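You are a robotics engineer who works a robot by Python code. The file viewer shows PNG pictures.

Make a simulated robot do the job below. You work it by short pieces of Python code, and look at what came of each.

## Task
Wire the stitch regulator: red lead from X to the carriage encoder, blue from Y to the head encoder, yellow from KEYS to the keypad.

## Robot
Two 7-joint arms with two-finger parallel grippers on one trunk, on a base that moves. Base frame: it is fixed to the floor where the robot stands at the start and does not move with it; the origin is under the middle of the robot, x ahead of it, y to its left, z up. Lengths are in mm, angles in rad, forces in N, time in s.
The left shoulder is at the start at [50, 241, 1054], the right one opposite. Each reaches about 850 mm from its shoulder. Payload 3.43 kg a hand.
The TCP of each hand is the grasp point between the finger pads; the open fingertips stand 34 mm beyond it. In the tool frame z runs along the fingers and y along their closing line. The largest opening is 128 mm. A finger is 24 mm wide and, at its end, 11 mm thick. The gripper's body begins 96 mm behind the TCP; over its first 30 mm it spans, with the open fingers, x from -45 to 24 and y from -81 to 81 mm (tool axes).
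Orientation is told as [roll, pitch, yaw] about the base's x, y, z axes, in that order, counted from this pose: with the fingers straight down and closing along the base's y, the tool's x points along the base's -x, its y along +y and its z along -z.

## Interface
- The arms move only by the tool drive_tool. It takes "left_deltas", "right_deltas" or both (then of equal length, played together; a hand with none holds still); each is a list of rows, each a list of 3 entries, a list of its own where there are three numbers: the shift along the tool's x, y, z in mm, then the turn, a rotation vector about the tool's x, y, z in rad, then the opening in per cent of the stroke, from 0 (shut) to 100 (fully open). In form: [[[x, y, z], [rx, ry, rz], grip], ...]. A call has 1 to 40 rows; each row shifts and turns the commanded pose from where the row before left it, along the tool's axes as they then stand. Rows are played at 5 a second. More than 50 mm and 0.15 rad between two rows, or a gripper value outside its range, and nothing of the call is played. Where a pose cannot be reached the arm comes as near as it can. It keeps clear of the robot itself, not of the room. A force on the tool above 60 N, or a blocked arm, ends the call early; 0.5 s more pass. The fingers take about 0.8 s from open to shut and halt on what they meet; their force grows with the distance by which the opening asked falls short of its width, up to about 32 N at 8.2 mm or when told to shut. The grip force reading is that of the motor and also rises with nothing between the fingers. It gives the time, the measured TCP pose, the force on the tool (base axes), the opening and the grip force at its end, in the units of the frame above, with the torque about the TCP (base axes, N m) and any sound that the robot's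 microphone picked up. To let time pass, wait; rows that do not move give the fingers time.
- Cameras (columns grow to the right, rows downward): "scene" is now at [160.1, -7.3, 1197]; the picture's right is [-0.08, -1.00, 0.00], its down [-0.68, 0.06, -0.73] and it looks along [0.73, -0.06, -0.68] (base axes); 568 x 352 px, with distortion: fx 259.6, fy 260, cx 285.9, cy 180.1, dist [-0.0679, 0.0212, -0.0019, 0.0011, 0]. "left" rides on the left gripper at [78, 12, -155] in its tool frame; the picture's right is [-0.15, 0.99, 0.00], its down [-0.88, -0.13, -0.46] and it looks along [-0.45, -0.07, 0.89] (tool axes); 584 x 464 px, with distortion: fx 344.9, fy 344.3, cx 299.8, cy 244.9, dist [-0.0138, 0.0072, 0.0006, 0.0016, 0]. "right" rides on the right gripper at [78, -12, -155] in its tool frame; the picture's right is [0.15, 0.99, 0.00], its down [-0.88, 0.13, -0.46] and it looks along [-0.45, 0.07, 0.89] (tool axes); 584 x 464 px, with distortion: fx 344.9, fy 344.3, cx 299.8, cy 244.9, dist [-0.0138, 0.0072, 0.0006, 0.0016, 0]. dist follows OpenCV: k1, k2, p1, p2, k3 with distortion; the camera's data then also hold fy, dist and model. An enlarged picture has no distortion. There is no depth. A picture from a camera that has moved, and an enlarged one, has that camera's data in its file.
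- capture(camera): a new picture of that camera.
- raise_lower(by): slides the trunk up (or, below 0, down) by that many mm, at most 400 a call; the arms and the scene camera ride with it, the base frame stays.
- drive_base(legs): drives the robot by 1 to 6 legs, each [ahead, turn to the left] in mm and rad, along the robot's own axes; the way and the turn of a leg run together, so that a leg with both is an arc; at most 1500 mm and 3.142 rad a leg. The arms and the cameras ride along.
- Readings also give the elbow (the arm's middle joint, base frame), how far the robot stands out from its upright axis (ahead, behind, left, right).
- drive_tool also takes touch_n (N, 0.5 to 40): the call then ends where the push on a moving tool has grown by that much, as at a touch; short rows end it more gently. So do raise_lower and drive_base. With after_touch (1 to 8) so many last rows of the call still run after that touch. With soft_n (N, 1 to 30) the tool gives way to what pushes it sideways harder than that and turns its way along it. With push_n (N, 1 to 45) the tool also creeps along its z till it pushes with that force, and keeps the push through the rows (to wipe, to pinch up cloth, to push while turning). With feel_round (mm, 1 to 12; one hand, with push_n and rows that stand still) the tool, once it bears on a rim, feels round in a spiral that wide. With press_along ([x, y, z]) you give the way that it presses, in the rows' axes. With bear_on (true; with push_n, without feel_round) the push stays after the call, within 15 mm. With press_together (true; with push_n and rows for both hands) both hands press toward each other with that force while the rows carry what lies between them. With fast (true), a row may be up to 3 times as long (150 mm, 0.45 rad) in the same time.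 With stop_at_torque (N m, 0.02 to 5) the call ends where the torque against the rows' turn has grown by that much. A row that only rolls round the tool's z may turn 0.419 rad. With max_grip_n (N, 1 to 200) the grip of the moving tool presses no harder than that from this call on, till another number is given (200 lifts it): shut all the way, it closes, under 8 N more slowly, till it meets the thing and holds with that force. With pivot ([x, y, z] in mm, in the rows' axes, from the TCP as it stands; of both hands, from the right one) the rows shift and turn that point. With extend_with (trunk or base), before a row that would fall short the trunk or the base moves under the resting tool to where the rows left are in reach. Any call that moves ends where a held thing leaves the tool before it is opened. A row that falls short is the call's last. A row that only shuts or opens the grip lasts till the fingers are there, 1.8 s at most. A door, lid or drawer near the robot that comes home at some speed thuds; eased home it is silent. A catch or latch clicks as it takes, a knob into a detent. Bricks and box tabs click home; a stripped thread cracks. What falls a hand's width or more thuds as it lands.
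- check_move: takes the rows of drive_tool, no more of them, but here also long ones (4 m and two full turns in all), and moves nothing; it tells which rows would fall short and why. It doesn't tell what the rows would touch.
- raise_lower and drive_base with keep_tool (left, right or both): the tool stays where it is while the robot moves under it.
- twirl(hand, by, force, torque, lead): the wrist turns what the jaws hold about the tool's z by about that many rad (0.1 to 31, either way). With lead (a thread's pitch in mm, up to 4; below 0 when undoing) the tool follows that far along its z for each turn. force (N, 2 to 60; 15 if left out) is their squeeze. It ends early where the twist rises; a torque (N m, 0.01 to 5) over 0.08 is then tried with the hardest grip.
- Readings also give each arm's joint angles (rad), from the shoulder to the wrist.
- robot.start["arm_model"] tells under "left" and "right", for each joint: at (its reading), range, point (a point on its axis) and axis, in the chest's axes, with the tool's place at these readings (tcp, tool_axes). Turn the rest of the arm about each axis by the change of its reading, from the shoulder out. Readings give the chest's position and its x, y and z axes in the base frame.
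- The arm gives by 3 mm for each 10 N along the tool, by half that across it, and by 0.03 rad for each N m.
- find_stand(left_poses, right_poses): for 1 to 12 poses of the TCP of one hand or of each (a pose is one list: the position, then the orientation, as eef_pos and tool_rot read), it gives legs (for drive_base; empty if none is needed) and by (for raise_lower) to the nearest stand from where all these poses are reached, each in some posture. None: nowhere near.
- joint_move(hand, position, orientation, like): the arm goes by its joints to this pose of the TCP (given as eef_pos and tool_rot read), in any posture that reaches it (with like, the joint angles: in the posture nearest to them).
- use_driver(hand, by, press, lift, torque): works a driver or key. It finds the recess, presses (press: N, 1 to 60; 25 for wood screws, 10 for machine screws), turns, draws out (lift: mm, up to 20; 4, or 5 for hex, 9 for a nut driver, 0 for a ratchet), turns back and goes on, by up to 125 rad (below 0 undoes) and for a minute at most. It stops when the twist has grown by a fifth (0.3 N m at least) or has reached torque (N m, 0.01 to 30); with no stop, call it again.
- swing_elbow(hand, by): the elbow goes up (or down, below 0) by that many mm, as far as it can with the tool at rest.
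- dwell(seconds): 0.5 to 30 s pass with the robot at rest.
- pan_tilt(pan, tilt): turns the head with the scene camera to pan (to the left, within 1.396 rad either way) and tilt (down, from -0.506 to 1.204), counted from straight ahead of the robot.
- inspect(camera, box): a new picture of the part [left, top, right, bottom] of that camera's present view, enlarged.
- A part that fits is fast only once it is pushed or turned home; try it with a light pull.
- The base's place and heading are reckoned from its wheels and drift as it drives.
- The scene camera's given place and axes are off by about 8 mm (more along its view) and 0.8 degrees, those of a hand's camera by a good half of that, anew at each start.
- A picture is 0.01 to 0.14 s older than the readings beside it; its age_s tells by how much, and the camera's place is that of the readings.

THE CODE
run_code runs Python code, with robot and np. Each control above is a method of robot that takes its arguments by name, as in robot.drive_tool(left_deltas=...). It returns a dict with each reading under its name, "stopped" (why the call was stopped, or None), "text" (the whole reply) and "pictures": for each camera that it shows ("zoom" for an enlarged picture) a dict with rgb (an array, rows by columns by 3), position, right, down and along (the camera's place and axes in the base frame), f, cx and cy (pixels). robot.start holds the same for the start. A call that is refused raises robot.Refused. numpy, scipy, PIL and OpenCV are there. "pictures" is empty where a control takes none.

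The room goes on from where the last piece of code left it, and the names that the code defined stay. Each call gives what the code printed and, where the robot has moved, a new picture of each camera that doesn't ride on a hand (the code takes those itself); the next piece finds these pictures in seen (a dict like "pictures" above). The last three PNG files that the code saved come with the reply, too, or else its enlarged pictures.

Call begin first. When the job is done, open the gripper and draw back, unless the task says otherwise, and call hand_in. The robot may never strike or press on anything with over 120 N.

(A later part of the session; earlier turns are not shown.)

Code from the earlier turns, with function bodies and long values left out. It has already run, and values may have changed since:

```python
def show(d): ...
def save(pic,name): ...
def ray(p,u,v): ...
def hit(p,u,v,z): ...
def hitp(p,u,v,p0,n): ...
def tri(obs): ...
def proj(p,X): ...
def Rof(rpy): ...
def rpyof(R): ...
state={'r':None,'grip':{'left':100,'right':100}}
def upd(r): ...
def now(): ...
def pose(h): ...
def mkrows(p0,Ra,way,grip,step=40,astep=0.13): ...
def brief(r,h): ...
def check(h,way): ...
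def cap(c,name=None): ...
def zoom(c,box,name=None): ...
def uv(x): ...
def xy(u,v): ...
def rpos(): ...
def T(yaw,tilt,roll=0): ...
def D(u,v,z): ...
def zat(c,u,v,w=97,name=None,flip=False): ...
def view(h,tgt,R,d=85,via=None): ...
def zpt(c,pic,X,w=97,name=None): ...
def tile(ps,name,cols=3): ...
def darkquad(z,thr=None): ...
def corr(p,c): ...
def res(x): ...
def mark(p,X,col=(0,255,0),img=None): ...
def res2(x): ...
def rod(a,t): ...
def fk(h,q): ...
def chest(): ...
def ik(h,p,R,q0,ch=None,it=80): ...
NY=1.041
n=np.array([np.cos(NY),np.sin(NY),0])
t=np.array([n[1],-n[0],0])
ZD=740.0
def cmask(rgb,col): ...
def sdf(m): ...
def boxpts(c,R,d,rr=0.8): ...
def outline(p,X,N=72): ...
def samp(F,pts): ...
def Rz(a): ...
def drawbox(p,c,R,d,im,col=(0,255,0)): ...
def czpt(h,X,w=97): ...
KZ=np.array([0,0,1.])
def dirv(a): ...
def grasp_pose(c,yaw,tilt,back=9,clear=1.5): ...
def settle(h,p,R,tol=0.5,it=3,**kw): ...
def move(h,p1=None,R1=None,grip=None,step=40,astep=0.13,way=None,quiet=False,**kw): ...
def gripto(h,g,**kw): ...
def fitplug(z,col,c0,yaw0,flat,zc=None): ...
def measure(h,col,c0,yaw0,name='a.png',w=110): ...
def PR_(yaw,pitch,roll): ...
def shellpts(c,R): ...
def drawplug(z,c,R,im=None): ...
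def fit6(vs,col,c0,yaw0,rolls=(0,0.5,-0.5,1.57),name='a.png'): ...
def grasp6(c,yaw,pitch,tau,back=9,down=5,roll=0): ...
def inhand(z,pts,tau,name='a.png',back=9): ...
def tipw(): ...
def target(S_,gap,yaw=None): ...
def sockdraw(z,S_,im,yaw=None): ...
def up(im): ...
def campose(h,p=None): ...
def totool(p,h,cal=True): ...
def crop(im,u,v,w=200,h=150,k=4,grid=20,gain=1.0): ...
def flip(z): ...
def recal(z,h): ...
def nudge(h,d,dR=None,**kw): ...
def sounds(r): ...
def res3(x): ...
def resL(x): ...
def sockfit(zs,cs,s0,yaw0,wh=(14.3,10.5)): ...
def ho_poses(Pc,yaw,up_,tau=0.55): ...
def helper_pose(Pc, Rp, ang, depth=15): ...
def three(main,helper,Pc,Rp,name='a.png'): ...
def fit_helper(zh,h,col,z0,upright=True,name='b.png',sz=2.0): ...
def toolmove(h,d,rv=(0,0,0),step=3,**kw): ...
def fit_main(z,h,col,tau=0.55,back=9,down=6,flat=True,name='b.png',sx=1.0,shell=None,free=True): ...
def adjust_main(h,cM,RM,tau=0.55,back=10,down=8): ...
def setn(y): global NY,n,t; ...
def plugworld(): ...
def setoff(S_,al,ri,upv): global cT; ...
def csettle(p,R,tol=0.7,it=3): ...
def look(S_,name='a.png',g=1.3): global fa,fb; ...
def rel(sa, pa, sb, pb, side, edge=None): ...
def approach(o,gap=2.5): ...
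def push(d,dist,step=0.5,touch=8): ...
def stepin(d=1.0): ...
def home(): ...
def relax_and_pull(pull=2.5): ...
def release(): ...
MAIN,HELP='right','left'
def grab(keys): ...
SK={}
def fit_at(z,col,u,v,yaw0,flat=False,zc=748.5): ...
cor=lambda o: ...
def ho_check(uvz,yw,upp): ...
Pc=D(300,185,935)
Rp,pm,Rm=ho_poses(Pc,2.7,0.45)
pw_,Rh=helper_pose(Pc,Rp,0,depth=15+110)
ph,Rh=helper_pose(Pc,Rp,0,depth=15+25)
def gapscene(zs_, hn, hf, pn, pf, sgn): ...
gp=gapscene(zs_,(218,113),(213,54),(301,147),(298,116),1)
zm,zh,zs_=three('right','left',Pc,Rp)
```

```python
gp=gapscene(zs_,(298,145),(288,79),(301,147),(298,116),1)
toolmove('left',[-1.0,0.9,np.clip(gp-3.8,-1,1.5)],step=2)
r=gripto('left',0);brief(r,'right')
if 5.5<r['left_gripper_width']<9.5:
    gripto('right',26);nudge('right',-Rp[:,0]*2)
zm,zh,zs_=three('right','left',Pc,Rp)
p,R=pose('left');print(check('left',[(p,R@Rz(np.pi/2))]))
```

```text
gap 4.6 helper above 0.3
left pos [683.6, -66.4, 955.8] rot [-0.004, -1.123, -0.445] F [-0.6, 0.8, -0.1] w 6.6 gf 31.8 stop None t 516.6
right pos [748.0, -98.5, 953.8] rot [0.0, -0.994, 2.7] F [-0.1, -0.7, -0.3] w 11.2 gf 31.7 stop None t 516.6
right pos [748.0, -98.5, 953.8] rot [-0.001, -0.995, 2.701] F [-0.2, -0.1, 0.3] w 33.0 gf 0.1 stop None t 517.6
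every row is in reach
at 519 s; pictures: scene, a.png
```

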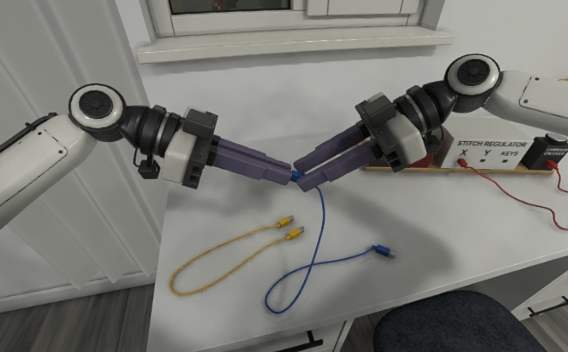

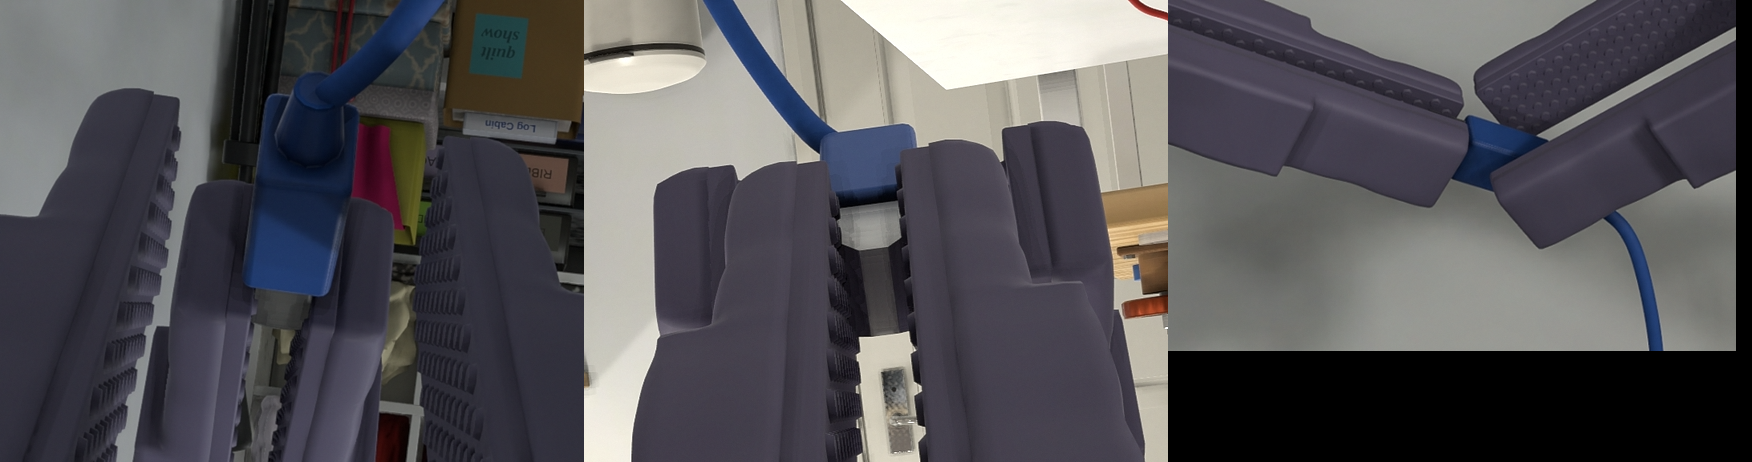

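```python
r=toolmove('left',[0,0,0],[0,0,np.pi/2]);print(r['left_joint angles'],r['left_elbow'])
zm,zh,zs_=three('right','left',Pc,Rp)
cM,RM=fit_main(zm,'right','blue',back=11,down=6.6)
```

```text
[1.112, 0.374, -0.895, 1.524, 1.885, -1.192, -2.389] [239.8, -100.0, 944.6]
back 10.9 left 1.0 down 5.0 yaw -0.024 pitch -0.029 roll 0.007 111
at 526 s; pictures: scene, a.png, b.png
```

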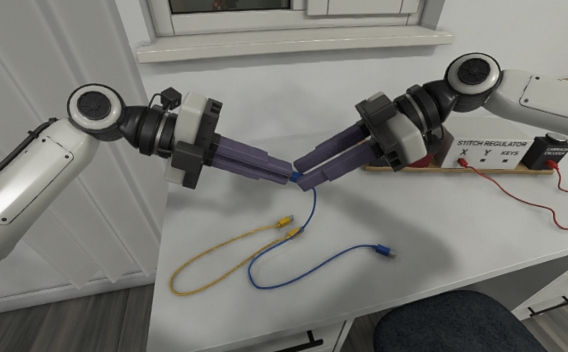

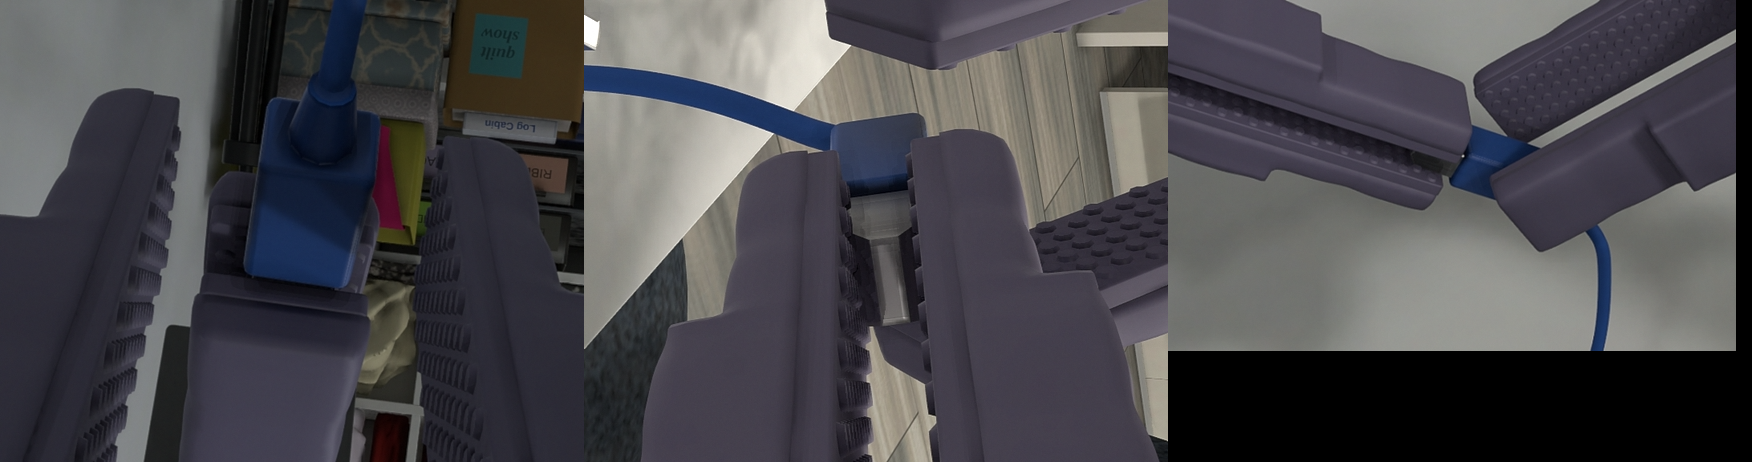

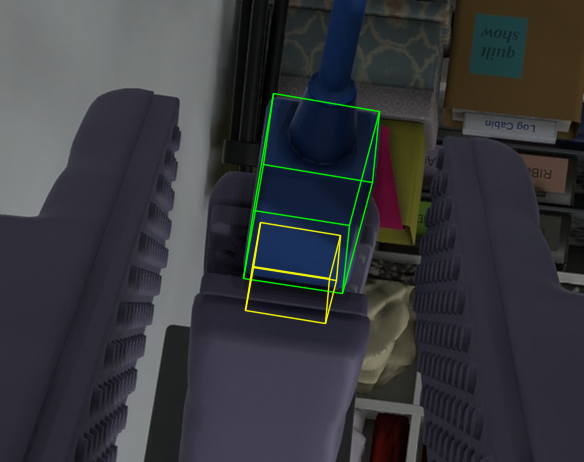

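```python
adjust_main('right',cM,RM,back=10.5,down=7.5)
zm=czpt('right',Pc+Rp[:,0]*12,130);cM,RM=fit_main(zm,'right','blue',back=10.5,down=7.5,name=None)
r=gripto('right',0);brief(r,'left')
if 12<r['right_gripper_width']<15:
    gripto('left',18)
    toolmove('left',[0,0,-50],step=8)
    zm,zh,zs_=three('right','left',Pc,Rp)
```

```text
move [1.98 1.27 2.37] [0.007, -0.029, 0.024]
back 10.3 left 0.3 down 8.0 yaw 0.002 pitch 0.008 roll -0.023 111
right pos [749.0, -100.5, 951.8] rot [0.04, -1.025, 2.65] F [-0.5, -0.4, -0.1] w 13.9 gf 32.0 stop None t 527.8
left pos [683.3, -66.1, 956.1] rot [1.126, -0.001, -2.014] F [-1.1, 0.2, 0.4] w 6.6 gf 32.0 stop None t 527.8
left pos [683.3, -66.1, 956.1] rot [1.126, -0.001, -2.015] F [-1.1, -0.2, 0.4] w 22.8 gf 0.0 stop None t 528.8
at 531 s; pictures: scene, a.png
```

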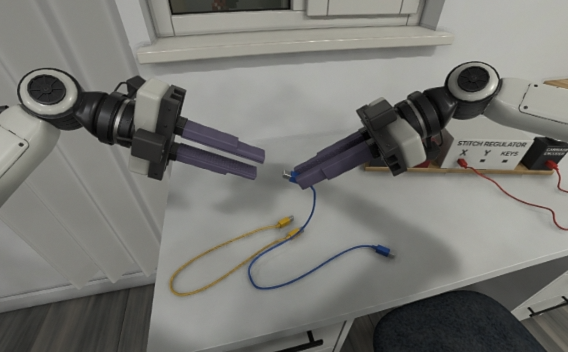

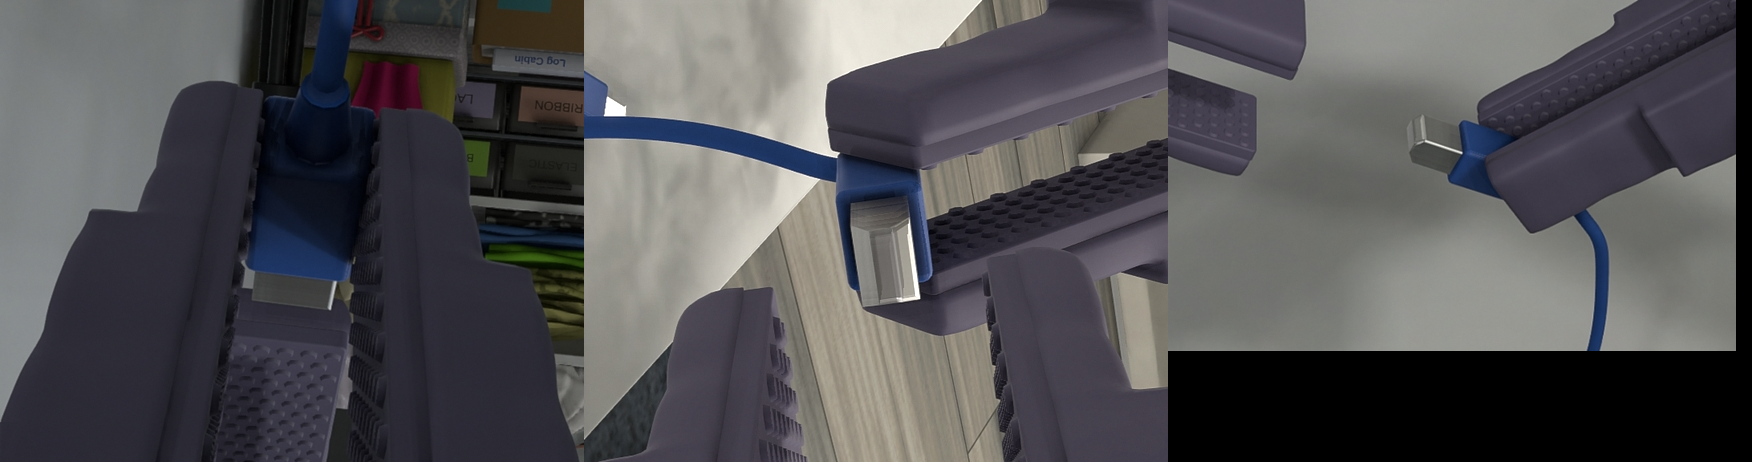

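```python
cT,RT=fit_main(zm,'right','blue',back=10.4,down=7.8,shell=[(251,299),(332,310)],free=False)
CUR=SK['head']
toolmove('left',[0,0,-30],[0,0,-np.pi/2],step=10)
p,R=target(CUR,50)
way=[(D(430,250,920),T(1.8,0.7)),(p+KZ*50-n*25,R),(p,R)]
print(check('right',way));move('right',way=way,step=12,astep=0.06)
def sideview(S_,dist=250,ang=0.45,z=850,tl=0.85):
    ps=S_+dirv(NY+np.pi/2+ang)*dist;ps[2]=z;Rs=T(NY-np.pi/2+ang,tl);tx=check('left',[(ps,Rs)]);print(uv(ps),tx[:200])
    if 'every row' in tx: move('left',ps,Rs,grip=100,step=20);print(state['r']['left_elbow'])
sideview(CUR)
p,R=target(CUR,12);move('right',p,R,step=6);csettle(p,R)
robot.pan_tilt(pan=-0.5,tilt=0.8)
look(CUR)
```

```text
back 11.1 left -0.0 down 7.3 yaw 0.005 pitch 0.038 roll -0.002 83
every row is in reach
right pos [1020.2, -73.0, 815.4] rot [0.004, -0.591, 1.005] F [-0.2, 0.5, 0.3] w 13.9 gf 31.9 stop None t 545.6
[361.37 330.08] every row is in reach
left pos [822.2, 35.7, 849.8] rot [-0.007, -0.856, -0.108] F [0.1, 1.0, 0.4] w 128.2 gf 0.0 stop None t 548.6
[393.7, -112.4, 1005.7]
right pos [1037.9, -38.8, 815.8] rot [0.002, -0.591, 1.004] F [-1.3, 0.4, 0.6] w 13.8 gf 32.4 stop None t 550.6
tip-sock along,right,up [-12.32  -1.29  -0.16] axis [0.001, -0.0, -0.001] F [-0.2 -0.4  0. ]
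at 555 s; pictures: scene, b.png, a.png
```

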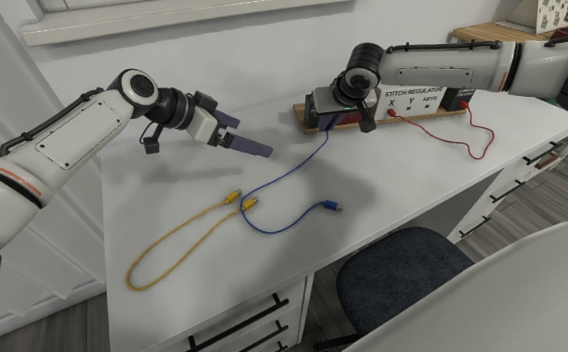

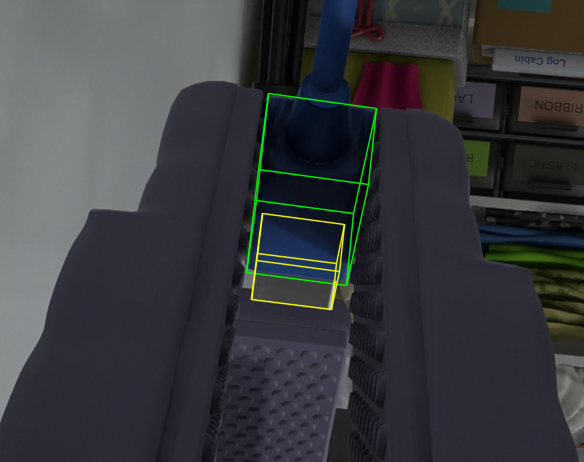

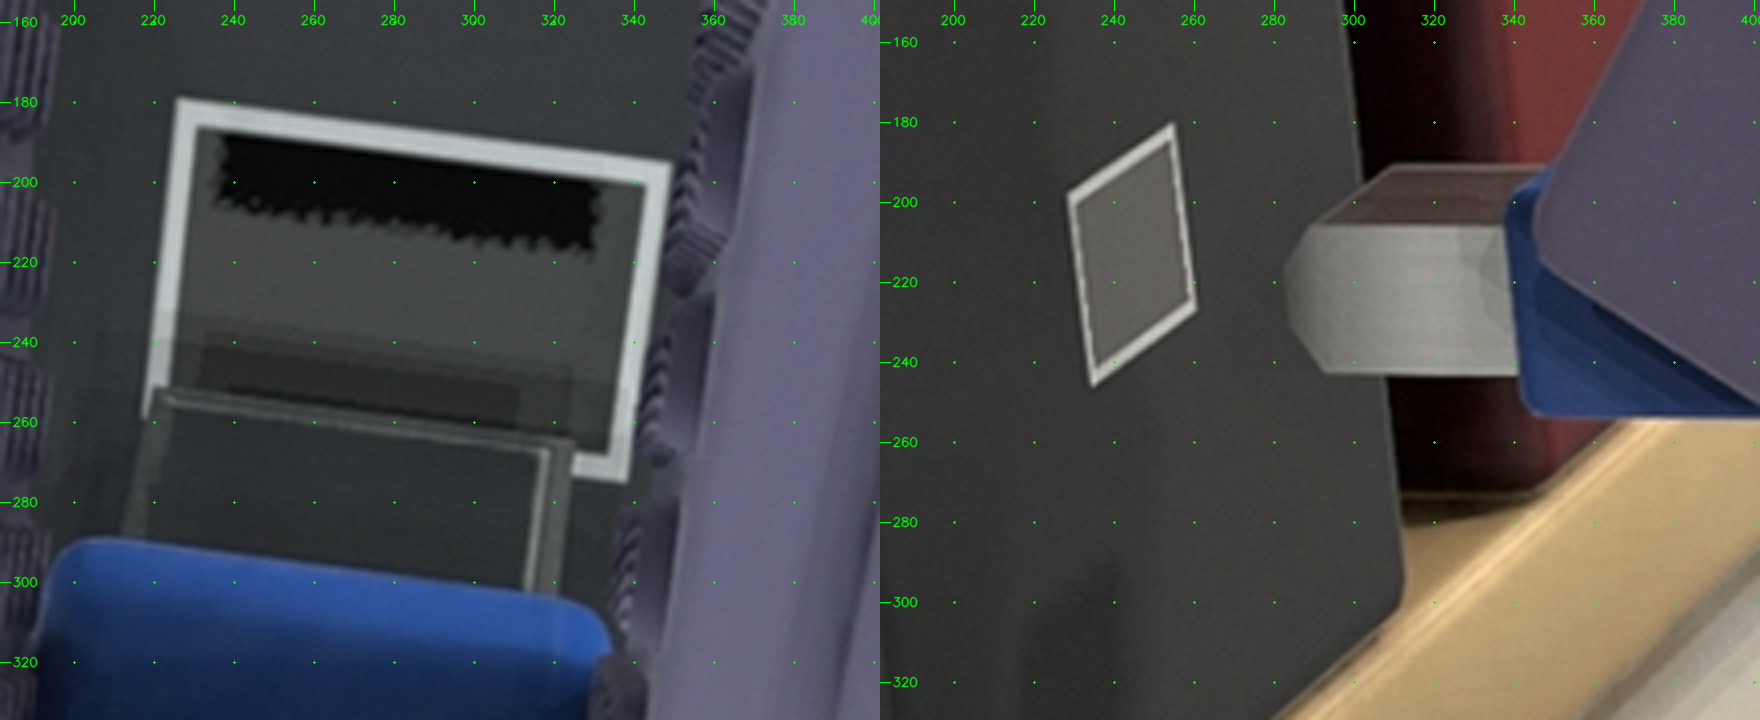

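```python
o=rel((225.5,179),(219.5,251),(228,198),(289,205.7),-1,edge=((293,242.5),(341,243.3)))
```

```text
offset along,right,up [-11.16  -0.44  -0.61] err 1.08 1.04
nose-up 0.013
at 555 s; pictures: none, as the robot has not moved
```

```python
setoff(CUR,*o);approach(o);look(CUR)
```

```text
tip-sock along,right,up [-1.52  1.16  1.85] axis [0.001, -0.0, 0.002] F [ 0.1 -0.4  0.2]
at 556 s; pictures: scene, a.png
```

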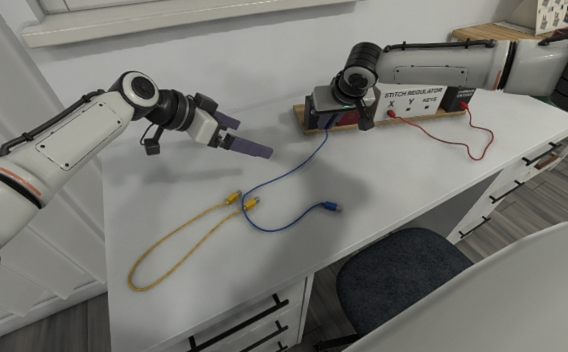

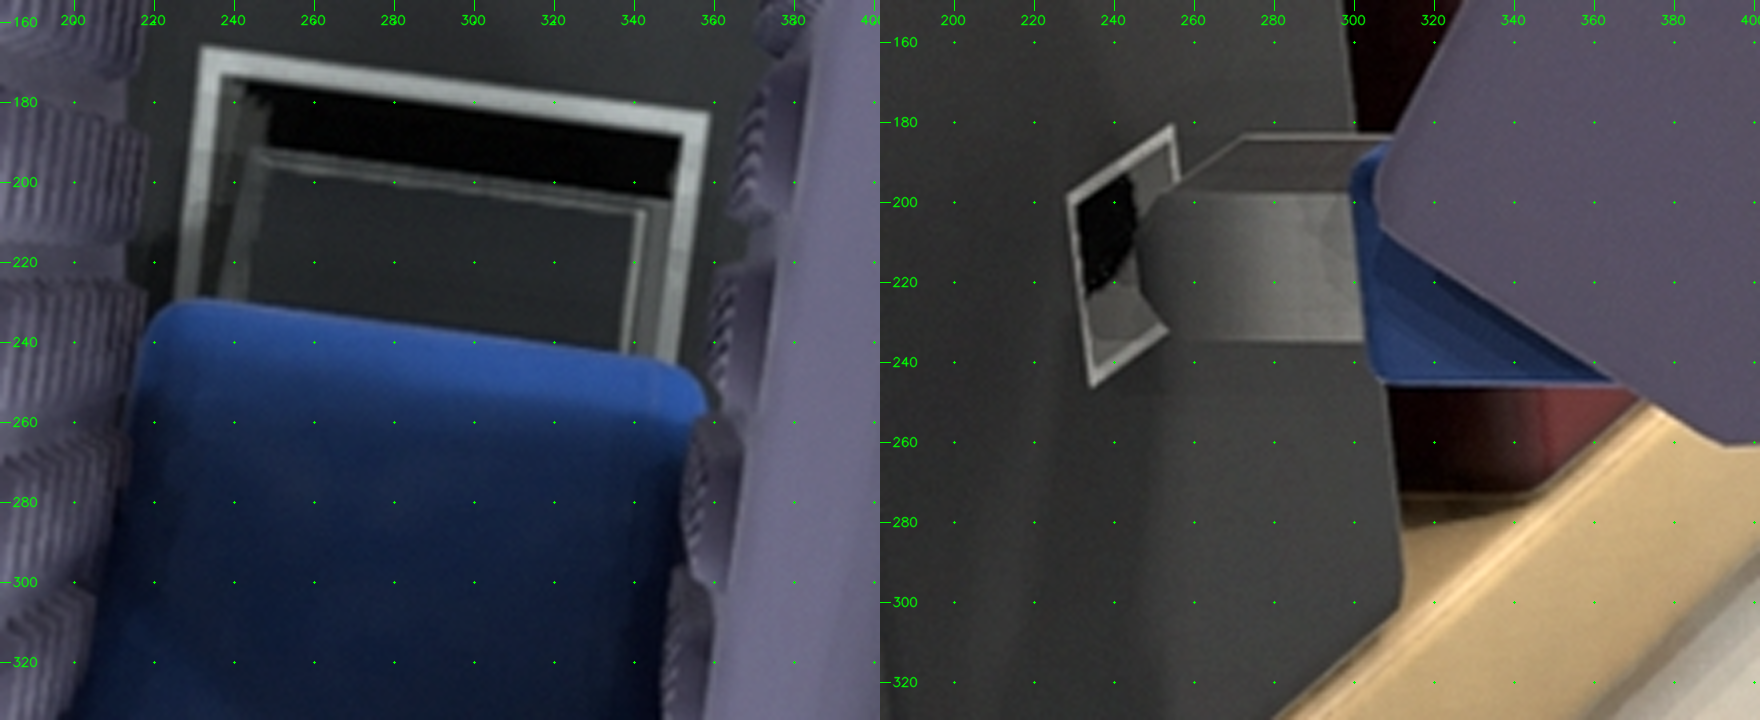

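```python
o=rel((232,166),(244.5,191),(228,198),(251.5,197.7),-1)
setoff(CUR,*o)
nudge(MAIN,-t*o[1]*0.8-KZ*o[2]*0.7)
look(CUR)
```

```text
offset along,right,up [-2.45  0.58  0.86] err 0.4 0.35
tip-sock along,right,up [-2.76  0.35  0.54] axis [0.001, -0.001, 0.002] F [ 0.2 -0.5 -0.5]
at 558 s; pictures: scene, a.png
```

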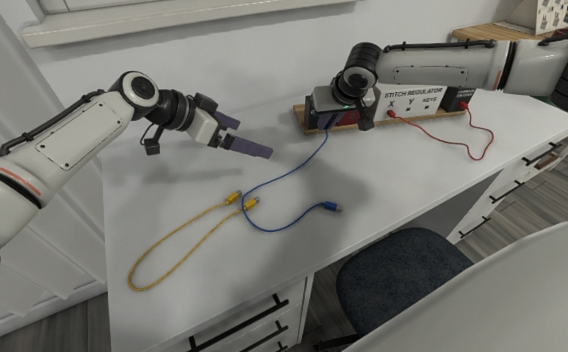

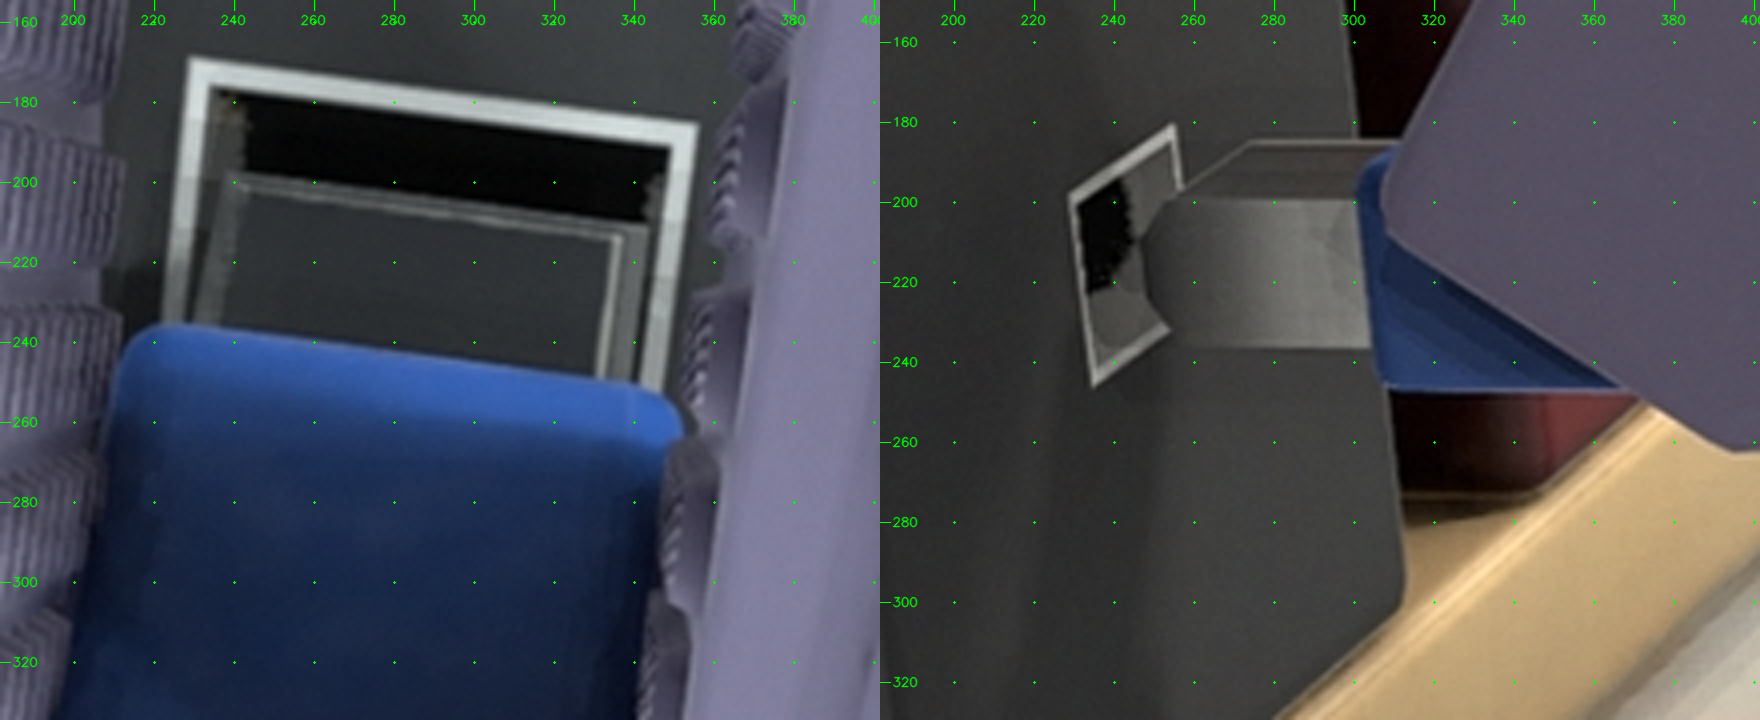

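```python
def insert():
    r=push(n,7.5,touch=5);dd=(tipw()-CUR)@n;F=np.array(r[MAIN+'_mean force'])
    if dd>1.5 and -(F@n)<4.5:
        home();relax_and_pull()
    look(CUR)
nudge(MAIN,-KZ*0.2)
insert()
```

```text
tip [ 1.7  1.  -1.8] F [0.4 0.4 1.8] ['stopped in row 13 (right hand): the force on the tool change']
tip [ 6.4 -0.7 -0.7] F [-6.1  0.3  3.7] []
tip [ 6.9 -0.7 -0.7] F [-7.4  0.4  4.4] []
tip [ 8.8 -1.  -0.4] F [-9.7  1.2  4.2] []
tip [ 8.4 -0.3 -0.6] F [-10.1   0.3   3.6] []
tip [ 9.4  0.5 -2. ] F [-8.1 -0.6  3. ] []
tip [11.3 -0.7  0.6] F [-8.   0.   3.2] ['heard: snap']
tip [12.6  0.3 -0.1] F [-8.2  0.2  3.2] []
tip [13.   0.3  0. ] F [-9.7  0.5  3.5] []
tip [12.6  0.5 -0.5] F [-11.8   0.2   2.6] []
tip [12.6 -0.2 -0.8] F [-14.2   0.7   3.5] []
pull: tip [12.5 -0.9 -0.4] F [ 2.7  0.6 -0.6]
tip-sock along,right,up [12.57 -0.87 -0.34] axis [0.001, -0.001, -0.009] F [ 2.6  0.2 -1. ]
at 583 s; pictures: scene, a.png
```

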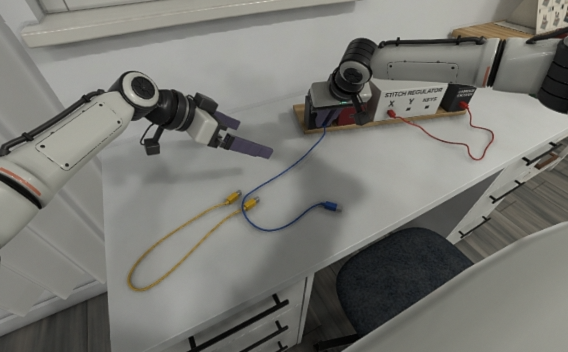

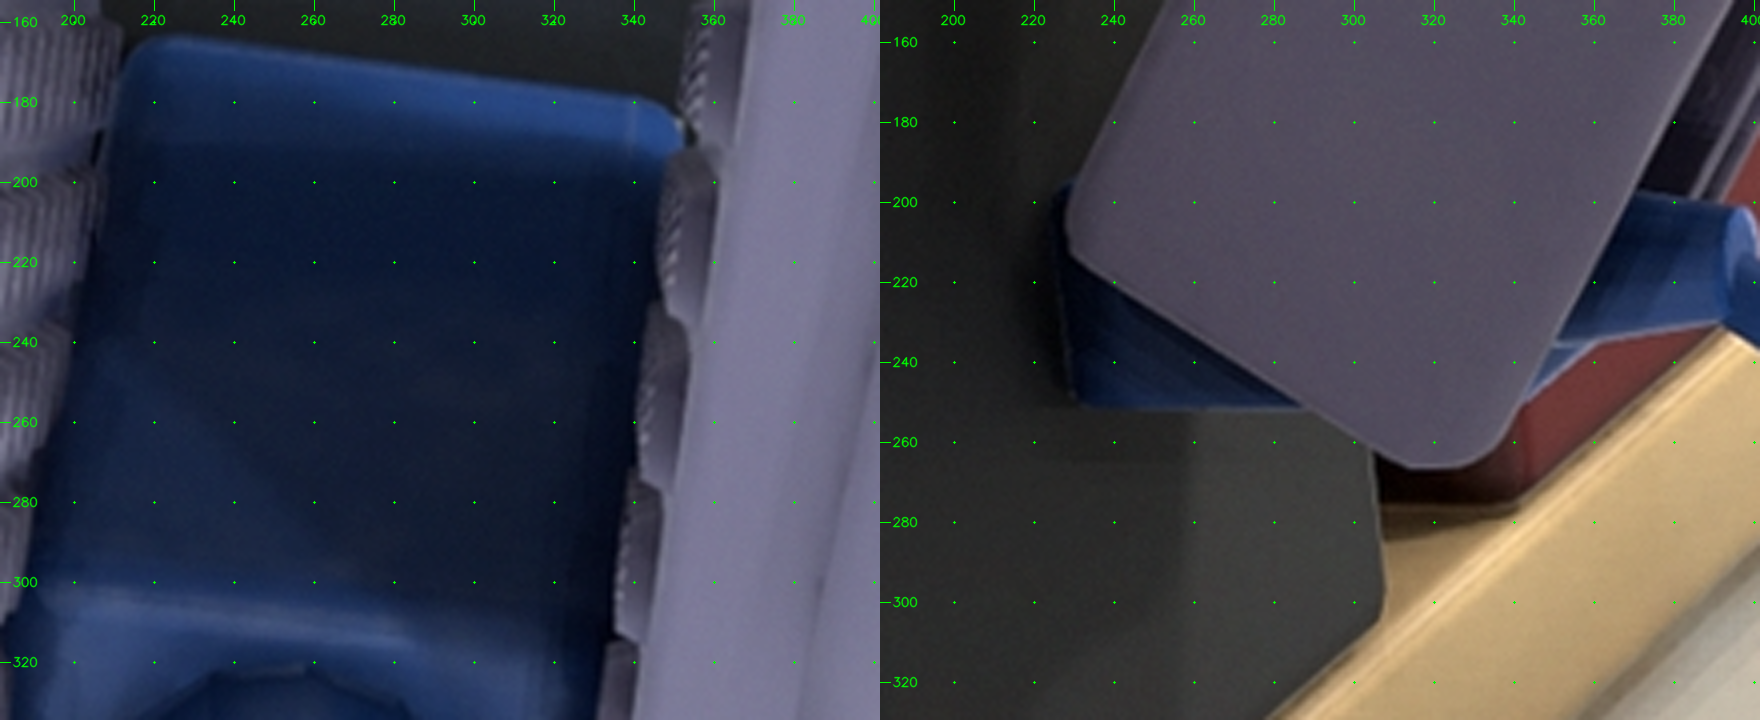

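```python
release()
zl=flip(czpt('left',CUR-n*20,130))
move('left',way=[(D(230,270,930),T(-0.3,0.95)),(pw_,Rh)],grip=18)
S8=cap('scene');g=hit(S8,329,206,748);print(uv(g))
vs=[]
move('right',D(540,220,900),T(0.7,0.4),grip=45,quiet=True)
for yw,tl in((0.2,0.1),(-0.7,0.35)):
    R=T(yw,tl);p=g-R[:,2]*90;print(check('right',[(p,R)])[:200]);move('right',p,R,quiet=True);now();vs.append(czpt('right',g,130))
tile([zl]+vs,'a.png');print(state['r']['right_joint angles'])
```

```text
right pos [1053.2, -19.7, 819.1] rot [-0.003, -0.581, 1.008] F [0.3, 0.1, -1.7] w 28.8 gf 0.0 stop None t 585.9
[]
right pos [1020.9, -72.7, 898.1] rot [-0.002, -0.586, 1.008] F [0.2, 0.4, 0.3] w 28.8 gf 0.0 stop None t 588.6
[]
left pos [592.3, -24.7, 1003.1] rot [0.004, -1.122, -0.448] F [-0.4, 0.5, -0.2] w 23.5 gf 0.1 stop None t 590.9
[476.6  135.28]
every row is in reach
every row is in reach
[1.82, 0.717, -1.915, 1.768, 1.674, -1.709, 2.99]
at 597 s; pictures: scene, a.png
```

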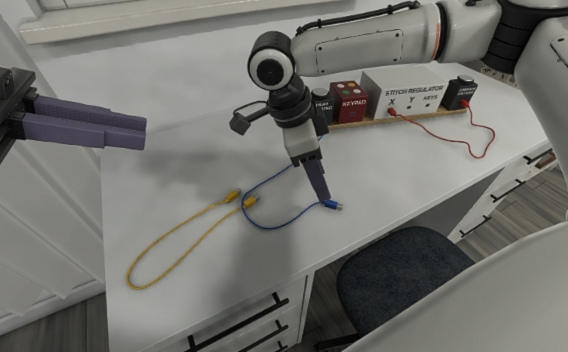

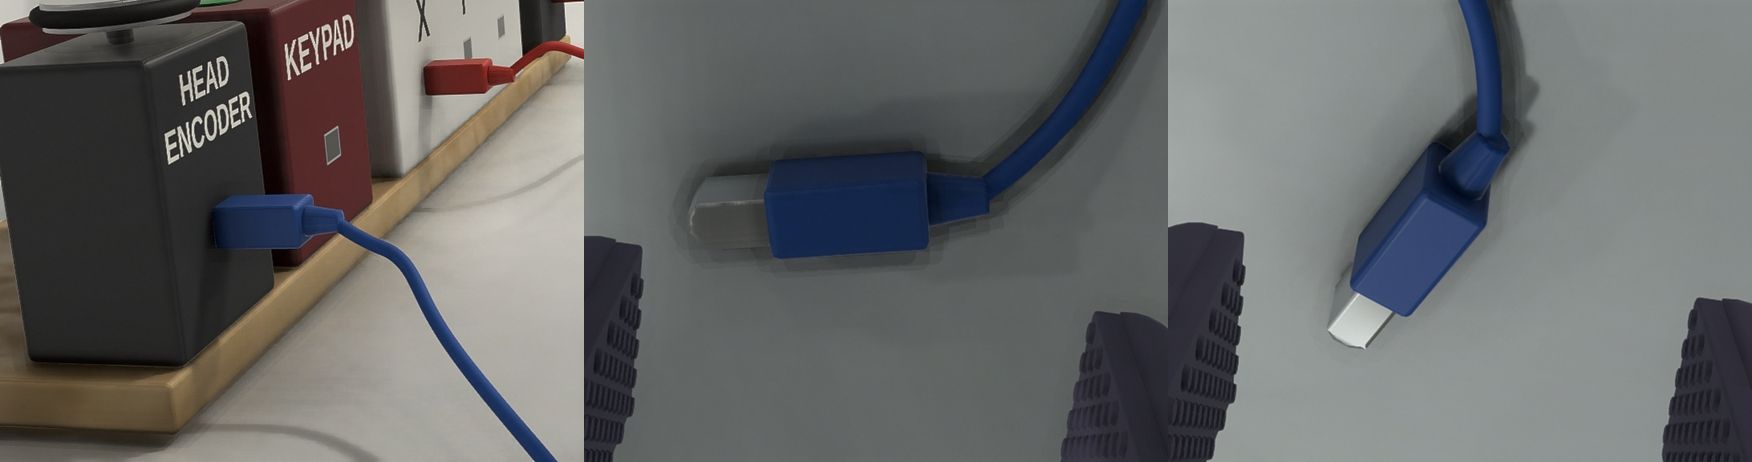

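```python
c0=hit(vs[0],846-584,203,748.5)
f6=fit6(vs,'blue',c0,-1.15,rolls=(1.57,0))
c=f6[0];R=T(f6[1]+np.pi,0);p=np.array([c[0],c[1],ZD+34+1.5])
way=[(p+KZ*70,T(0.6,0.05)),(p+KZ*30,R)];print(check('right',way))
move('right',way=way,grip=20);settle('right',p+KZ*30,R,it=2,tol=1)
z1=czpt('right',c,130)
move('right',p+KZ*5,R,step=7,quiet=True);settle('right',p,R,step=3,it=2,tol=1)
z2=czpt('right',c,130);tile([z1,z2],'b.png')
```

```text
costs [(226, np.float64(1.56)), (301, np.float64(0.16))]
c [ 876.56 -189.29  748.45] uv [474.63 127.94] yaw -1.133 pitch 0.033 roll 1.559
every row is in reach
right pos [878.4, -187.6, 806.7] rot [0.001, 0.0, 2.002] F [0.8, -0.3, 0.3] w 25.9 gf 0.0 stop None t 602.1
at 607 s; pictures: scene, a.png, b.png
```

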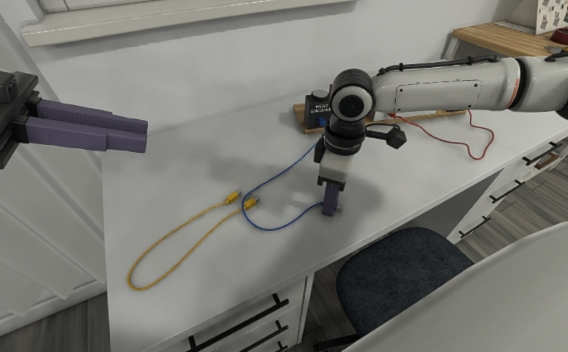

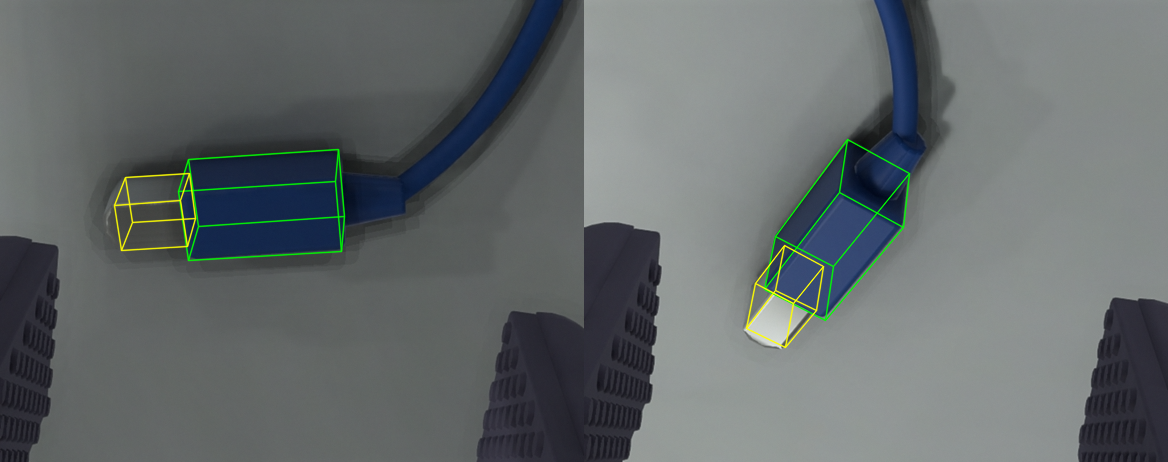

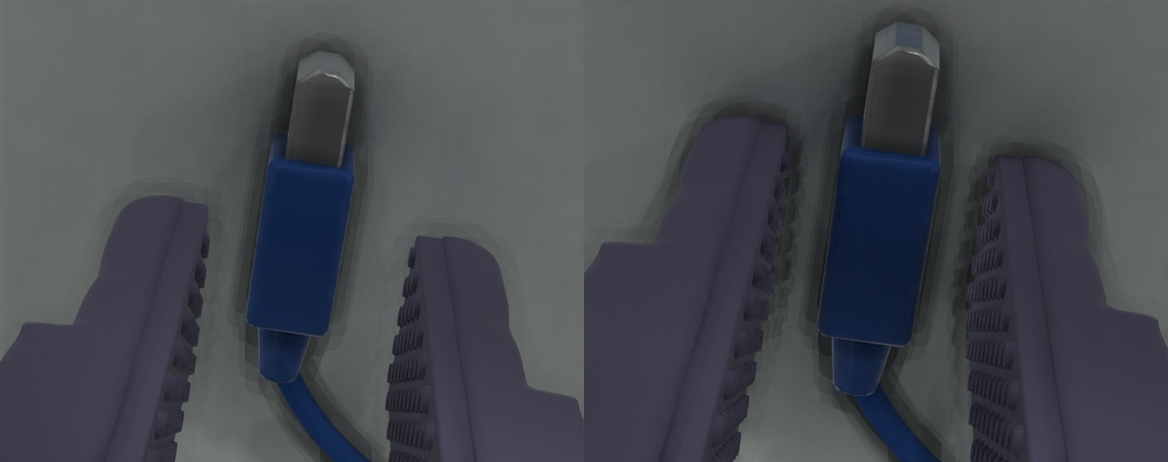

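```python
gripto('right',0)
R2=T(f6[1]+np.pi+0.85,0);p2=D(640,200,ZD+35.5)
way=[(p+KZ*25,R),(p2+KZ*25,R2),(p2+KZ*1,R2)];print(check('right',way))
move('right',way=way,step=10,astep=0.06)
gripto('right',22)
move('right',p2+KZ*70,R2,step=12,quiet=True)
move('right',p2+KZ*90,T(1.2,0.1),grip=45,quiet=True)
S8=cap('scene');zoom('scene',[200,90,450,260],'b.png')
g=np.array([p2[0],p2[1],748]);vs=[czpt('right',g,150)]
R=T(-0.3,0.4);p=g-R[:,2]*90;print(check('right',[(p,R)])[:200]);move('right',p,R,quiet=True);now();vs.append(czpt('right',g,150))
tile(vs,'a.png');print(state['r']['right_joint angles'])
```

```text
right pos [876.5, -188.1, 773.9] rot [-0.001, -0.002, 2.002] F [-0.7, 0.1, -0.7] w 11.3 gf 31.9 stop None t 608.1
every row is in reach
right pos [1054.6, -161.9, 774.5] rot [-0.002, 0.004, 2.858] F [-0.1, 1.2, 0.1] w 11.3 gf 32.0 stop None t 613.6
right pos [1054.7, -162.0, 774.4] rot [-0.002, 0.004, 2.858] F [1.0, 1.0, 0.4] w 28.3 gf 0.1 stop None t 614.3
every row is in reach
[1.585, 1.009, -1.67, 1.635, 1.251, -1.721, 2.204]
at 622 s; pictures: scene, b.png, a.png
```

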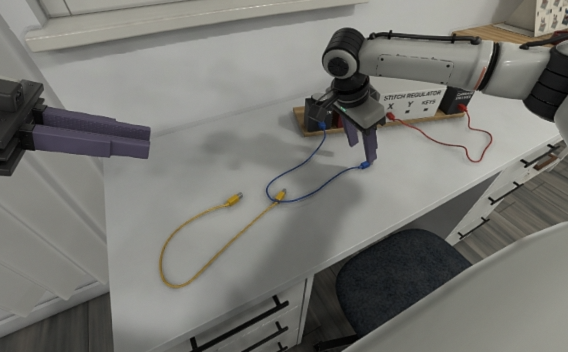

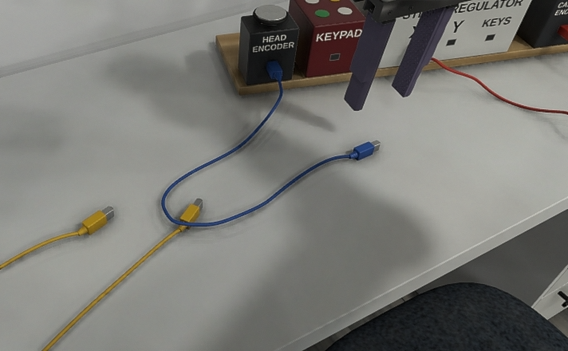

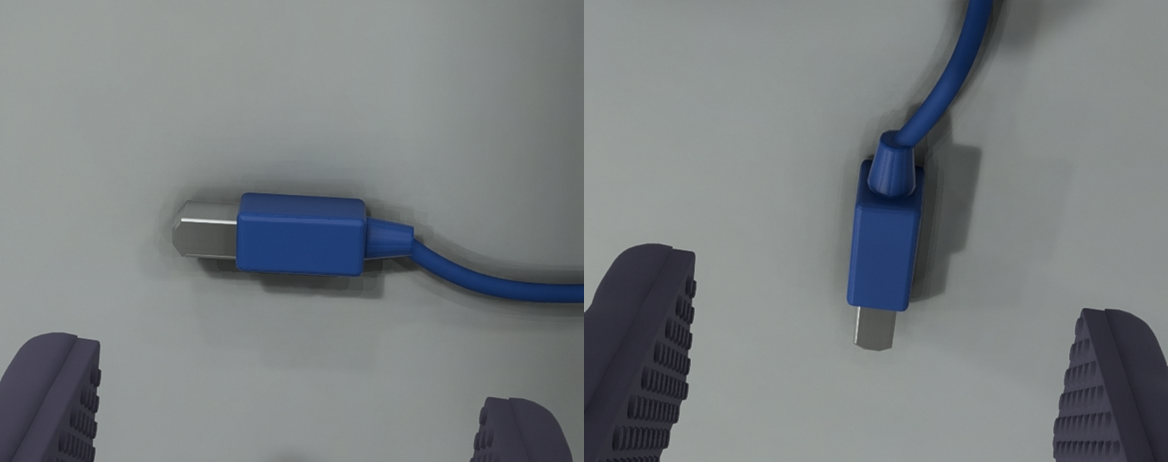

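```python
def pick(col,c,yp,name='a.png',lift=60,op=21):
    p,R=grasp_pose(c,yp,0.55,back=8)
    tx=check('right',[(p+KZ*25,R),(p,R)])
    if 'every row' not in tx: print(tx);return None
    move('right',p+KZ*25,R,grip=op,quiet=True);move('right',p+KZ*5,R,step=7,quiet=True);settle('right',p,R,step=3,it=2,tol=0.9)
    z1=zat('right',290,215,130)
    gripto('right',0)
    p_,R_=pose('right');move('right',p_+KZ*lift,R_,step=12)
    z2=zat('right',290,215,130);tile([z1,z2],name)
    return fit_main(z2,'right',col,back=8.5,down=5.5,flat=False,sx=2,free=False,name=None)
f6=fit6(vs,'blue',hit(vs[0],301,234,748.5),-0.3,rolls=(1.57,0),name=None)
cM,RM=pick('blue',f6[0],f6[1],lift=100)
move('right',way=[(D(580,180,950),T(0.4,0.55))],step=12,astep=0.06)
zoom('scene',[170,90,450,280],'b.png')
```

```text
costs [(139, np.float64(1.55)), (380, np.float64(0.14))]
c [1054.67 -163.71  748.96] uv [639.46 200.11] yaw -0.287 pitch -0.069 roll 1.553
right pos [1038.7, -159.7, 776.4] rot [-0.004, -0.548, -0.286] F [0.3, 0.5, 0.9] w 11.1 gf 32.4 stop None t 628.3
right pos [1036.7, -160.7, 878.0] rot [-0.006, -0.552, -0.285] F [1.1, -0.1, -0.1] w 11.1 gf 32.0 stop None t 630.5
back 9.9 left 0.1 down 5.4 yaw 0.013 pitch -0.036 roll -0.003 143
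right pos [994.2, -166.1, 949.7] rot [-0.002, -0.556, 0.395] F [0.1, 0.3, -0.2] w 11.1 gf 31.6 stop None t 633.3
at 633 s; pictures: scene, a.png, b.png
```

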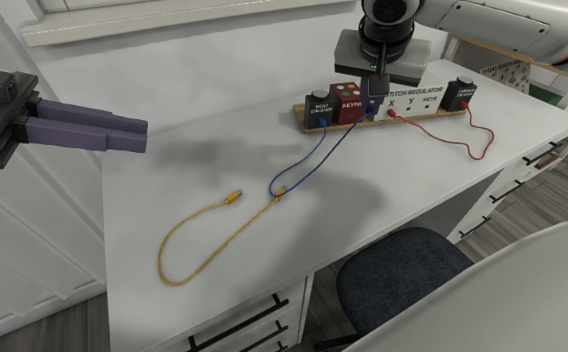

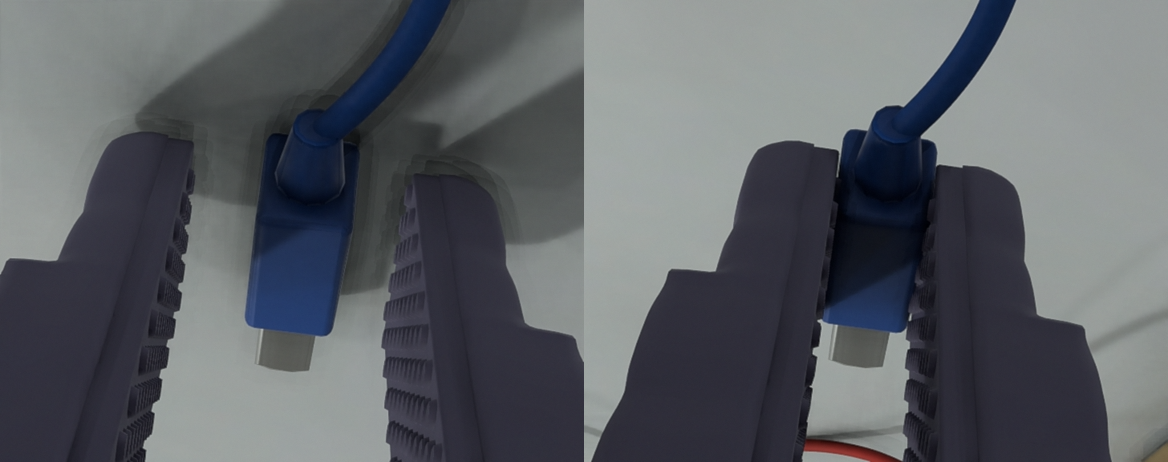

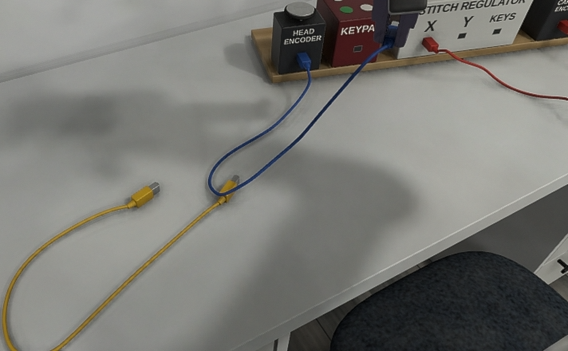

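```python
Pc=D(305,185,950);Rp,pm,Rm=ho_poses(Pc,2.7,0.45)
wr=[(D(520,230,980),T(1.2,0.6)),(D(420,240,980),T(2.0,0.8)),(pm,Rm)];print(check('right',wr))
move('right',way=wr,step=15,astep=0.07);settle('right',pm,Rm,it=2,tol=1)
ph,Rh=helper_pose(Pc,Rp,0,depth=15+25)
move('left',ph,Rh,step=12,grip=18);settle('left',ph,Rh,it=2,tol=1)
robot.pan_tilt(pan=-0.25,tilt=0.7)
zm,zh,zs_=three('right','left',Pc,Rp)
```

```text
every row is in reach
right pos [752.2, -102.1, 970.1] rot [0.005, -1.005, 2.704] F [0.0, 0.3, -0.2] w 11.1 gf 31.9 stop None t 641.3
left pos [667.4, -62.9, 982.9] rot [-0.006, -1.122, -0.439] F [0.5, 0.1, -0.3] w 23.5 gf 0.1 stop None t 645.3
at 649 s; pictures: scene, a.png
```

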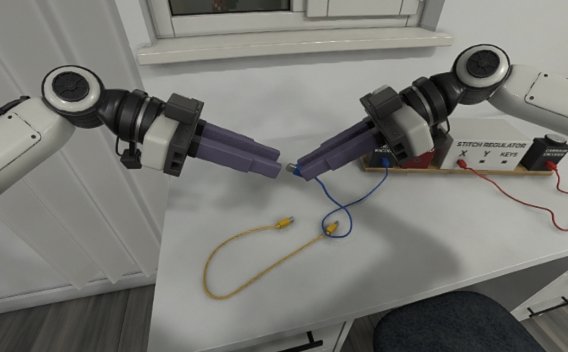

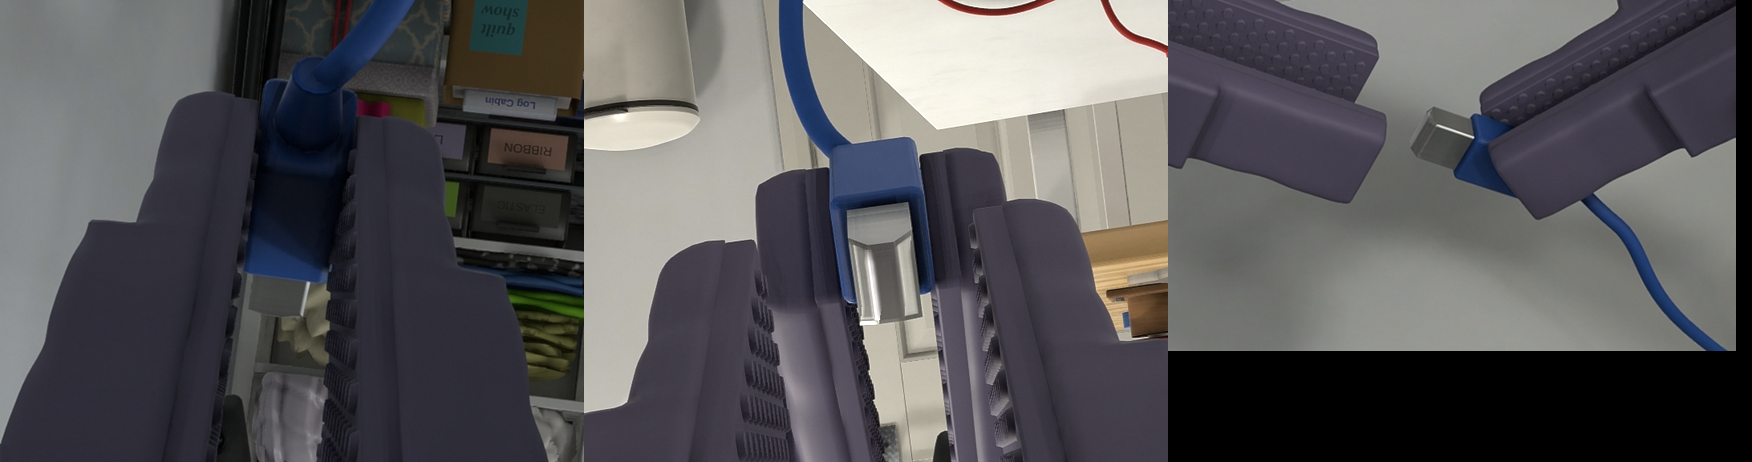

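```python
gp=gapscene(zs_,(216,110),(210,49),(309,146),(305,114),1)
toolmove('left',[0.0,0.8,gp-15]);toolmove('left',[0,0,11.5],step=2,touch_n=3)
zm,zh,zs_=three('right','left',Pc,Rp)
cH,RH=fit_helper(zh,'left','blue',50.6,sz=0.7,name=None)
```

```text
gap 29.4 helper above 0.4
body centre in helper [-5.12 -0.45 59.16] rot [0.025, 0.042] shell mid [-5.92  0.04 40.18] 179
Traceback (most recent call last):
  File "code110", line 5, in <module>
    cH,RH=fit_helper(zh,'left','blue',50.6,sz=0.7,name=None)
          ~~~~~~~~~~^^^^^^^^^^^^^^^^^^^^^^^^^^^^^^^^^^^^^^^^
  File "code72", line 19, in fit_helper
    tile([drawplug(zt,c,R)],name);return c,R
    ~~~~^^^^^^^^^^^^^^^^^^^^^^^^^
  File "code21", line 17, in tile
    Image.fromarray(o).save(name)
    ~~~~~~~~~~~~~~~~~~~~~~~^^^^^^
ValueError: unknown file extension:
at 653 s; pictures: scene, a.png
```

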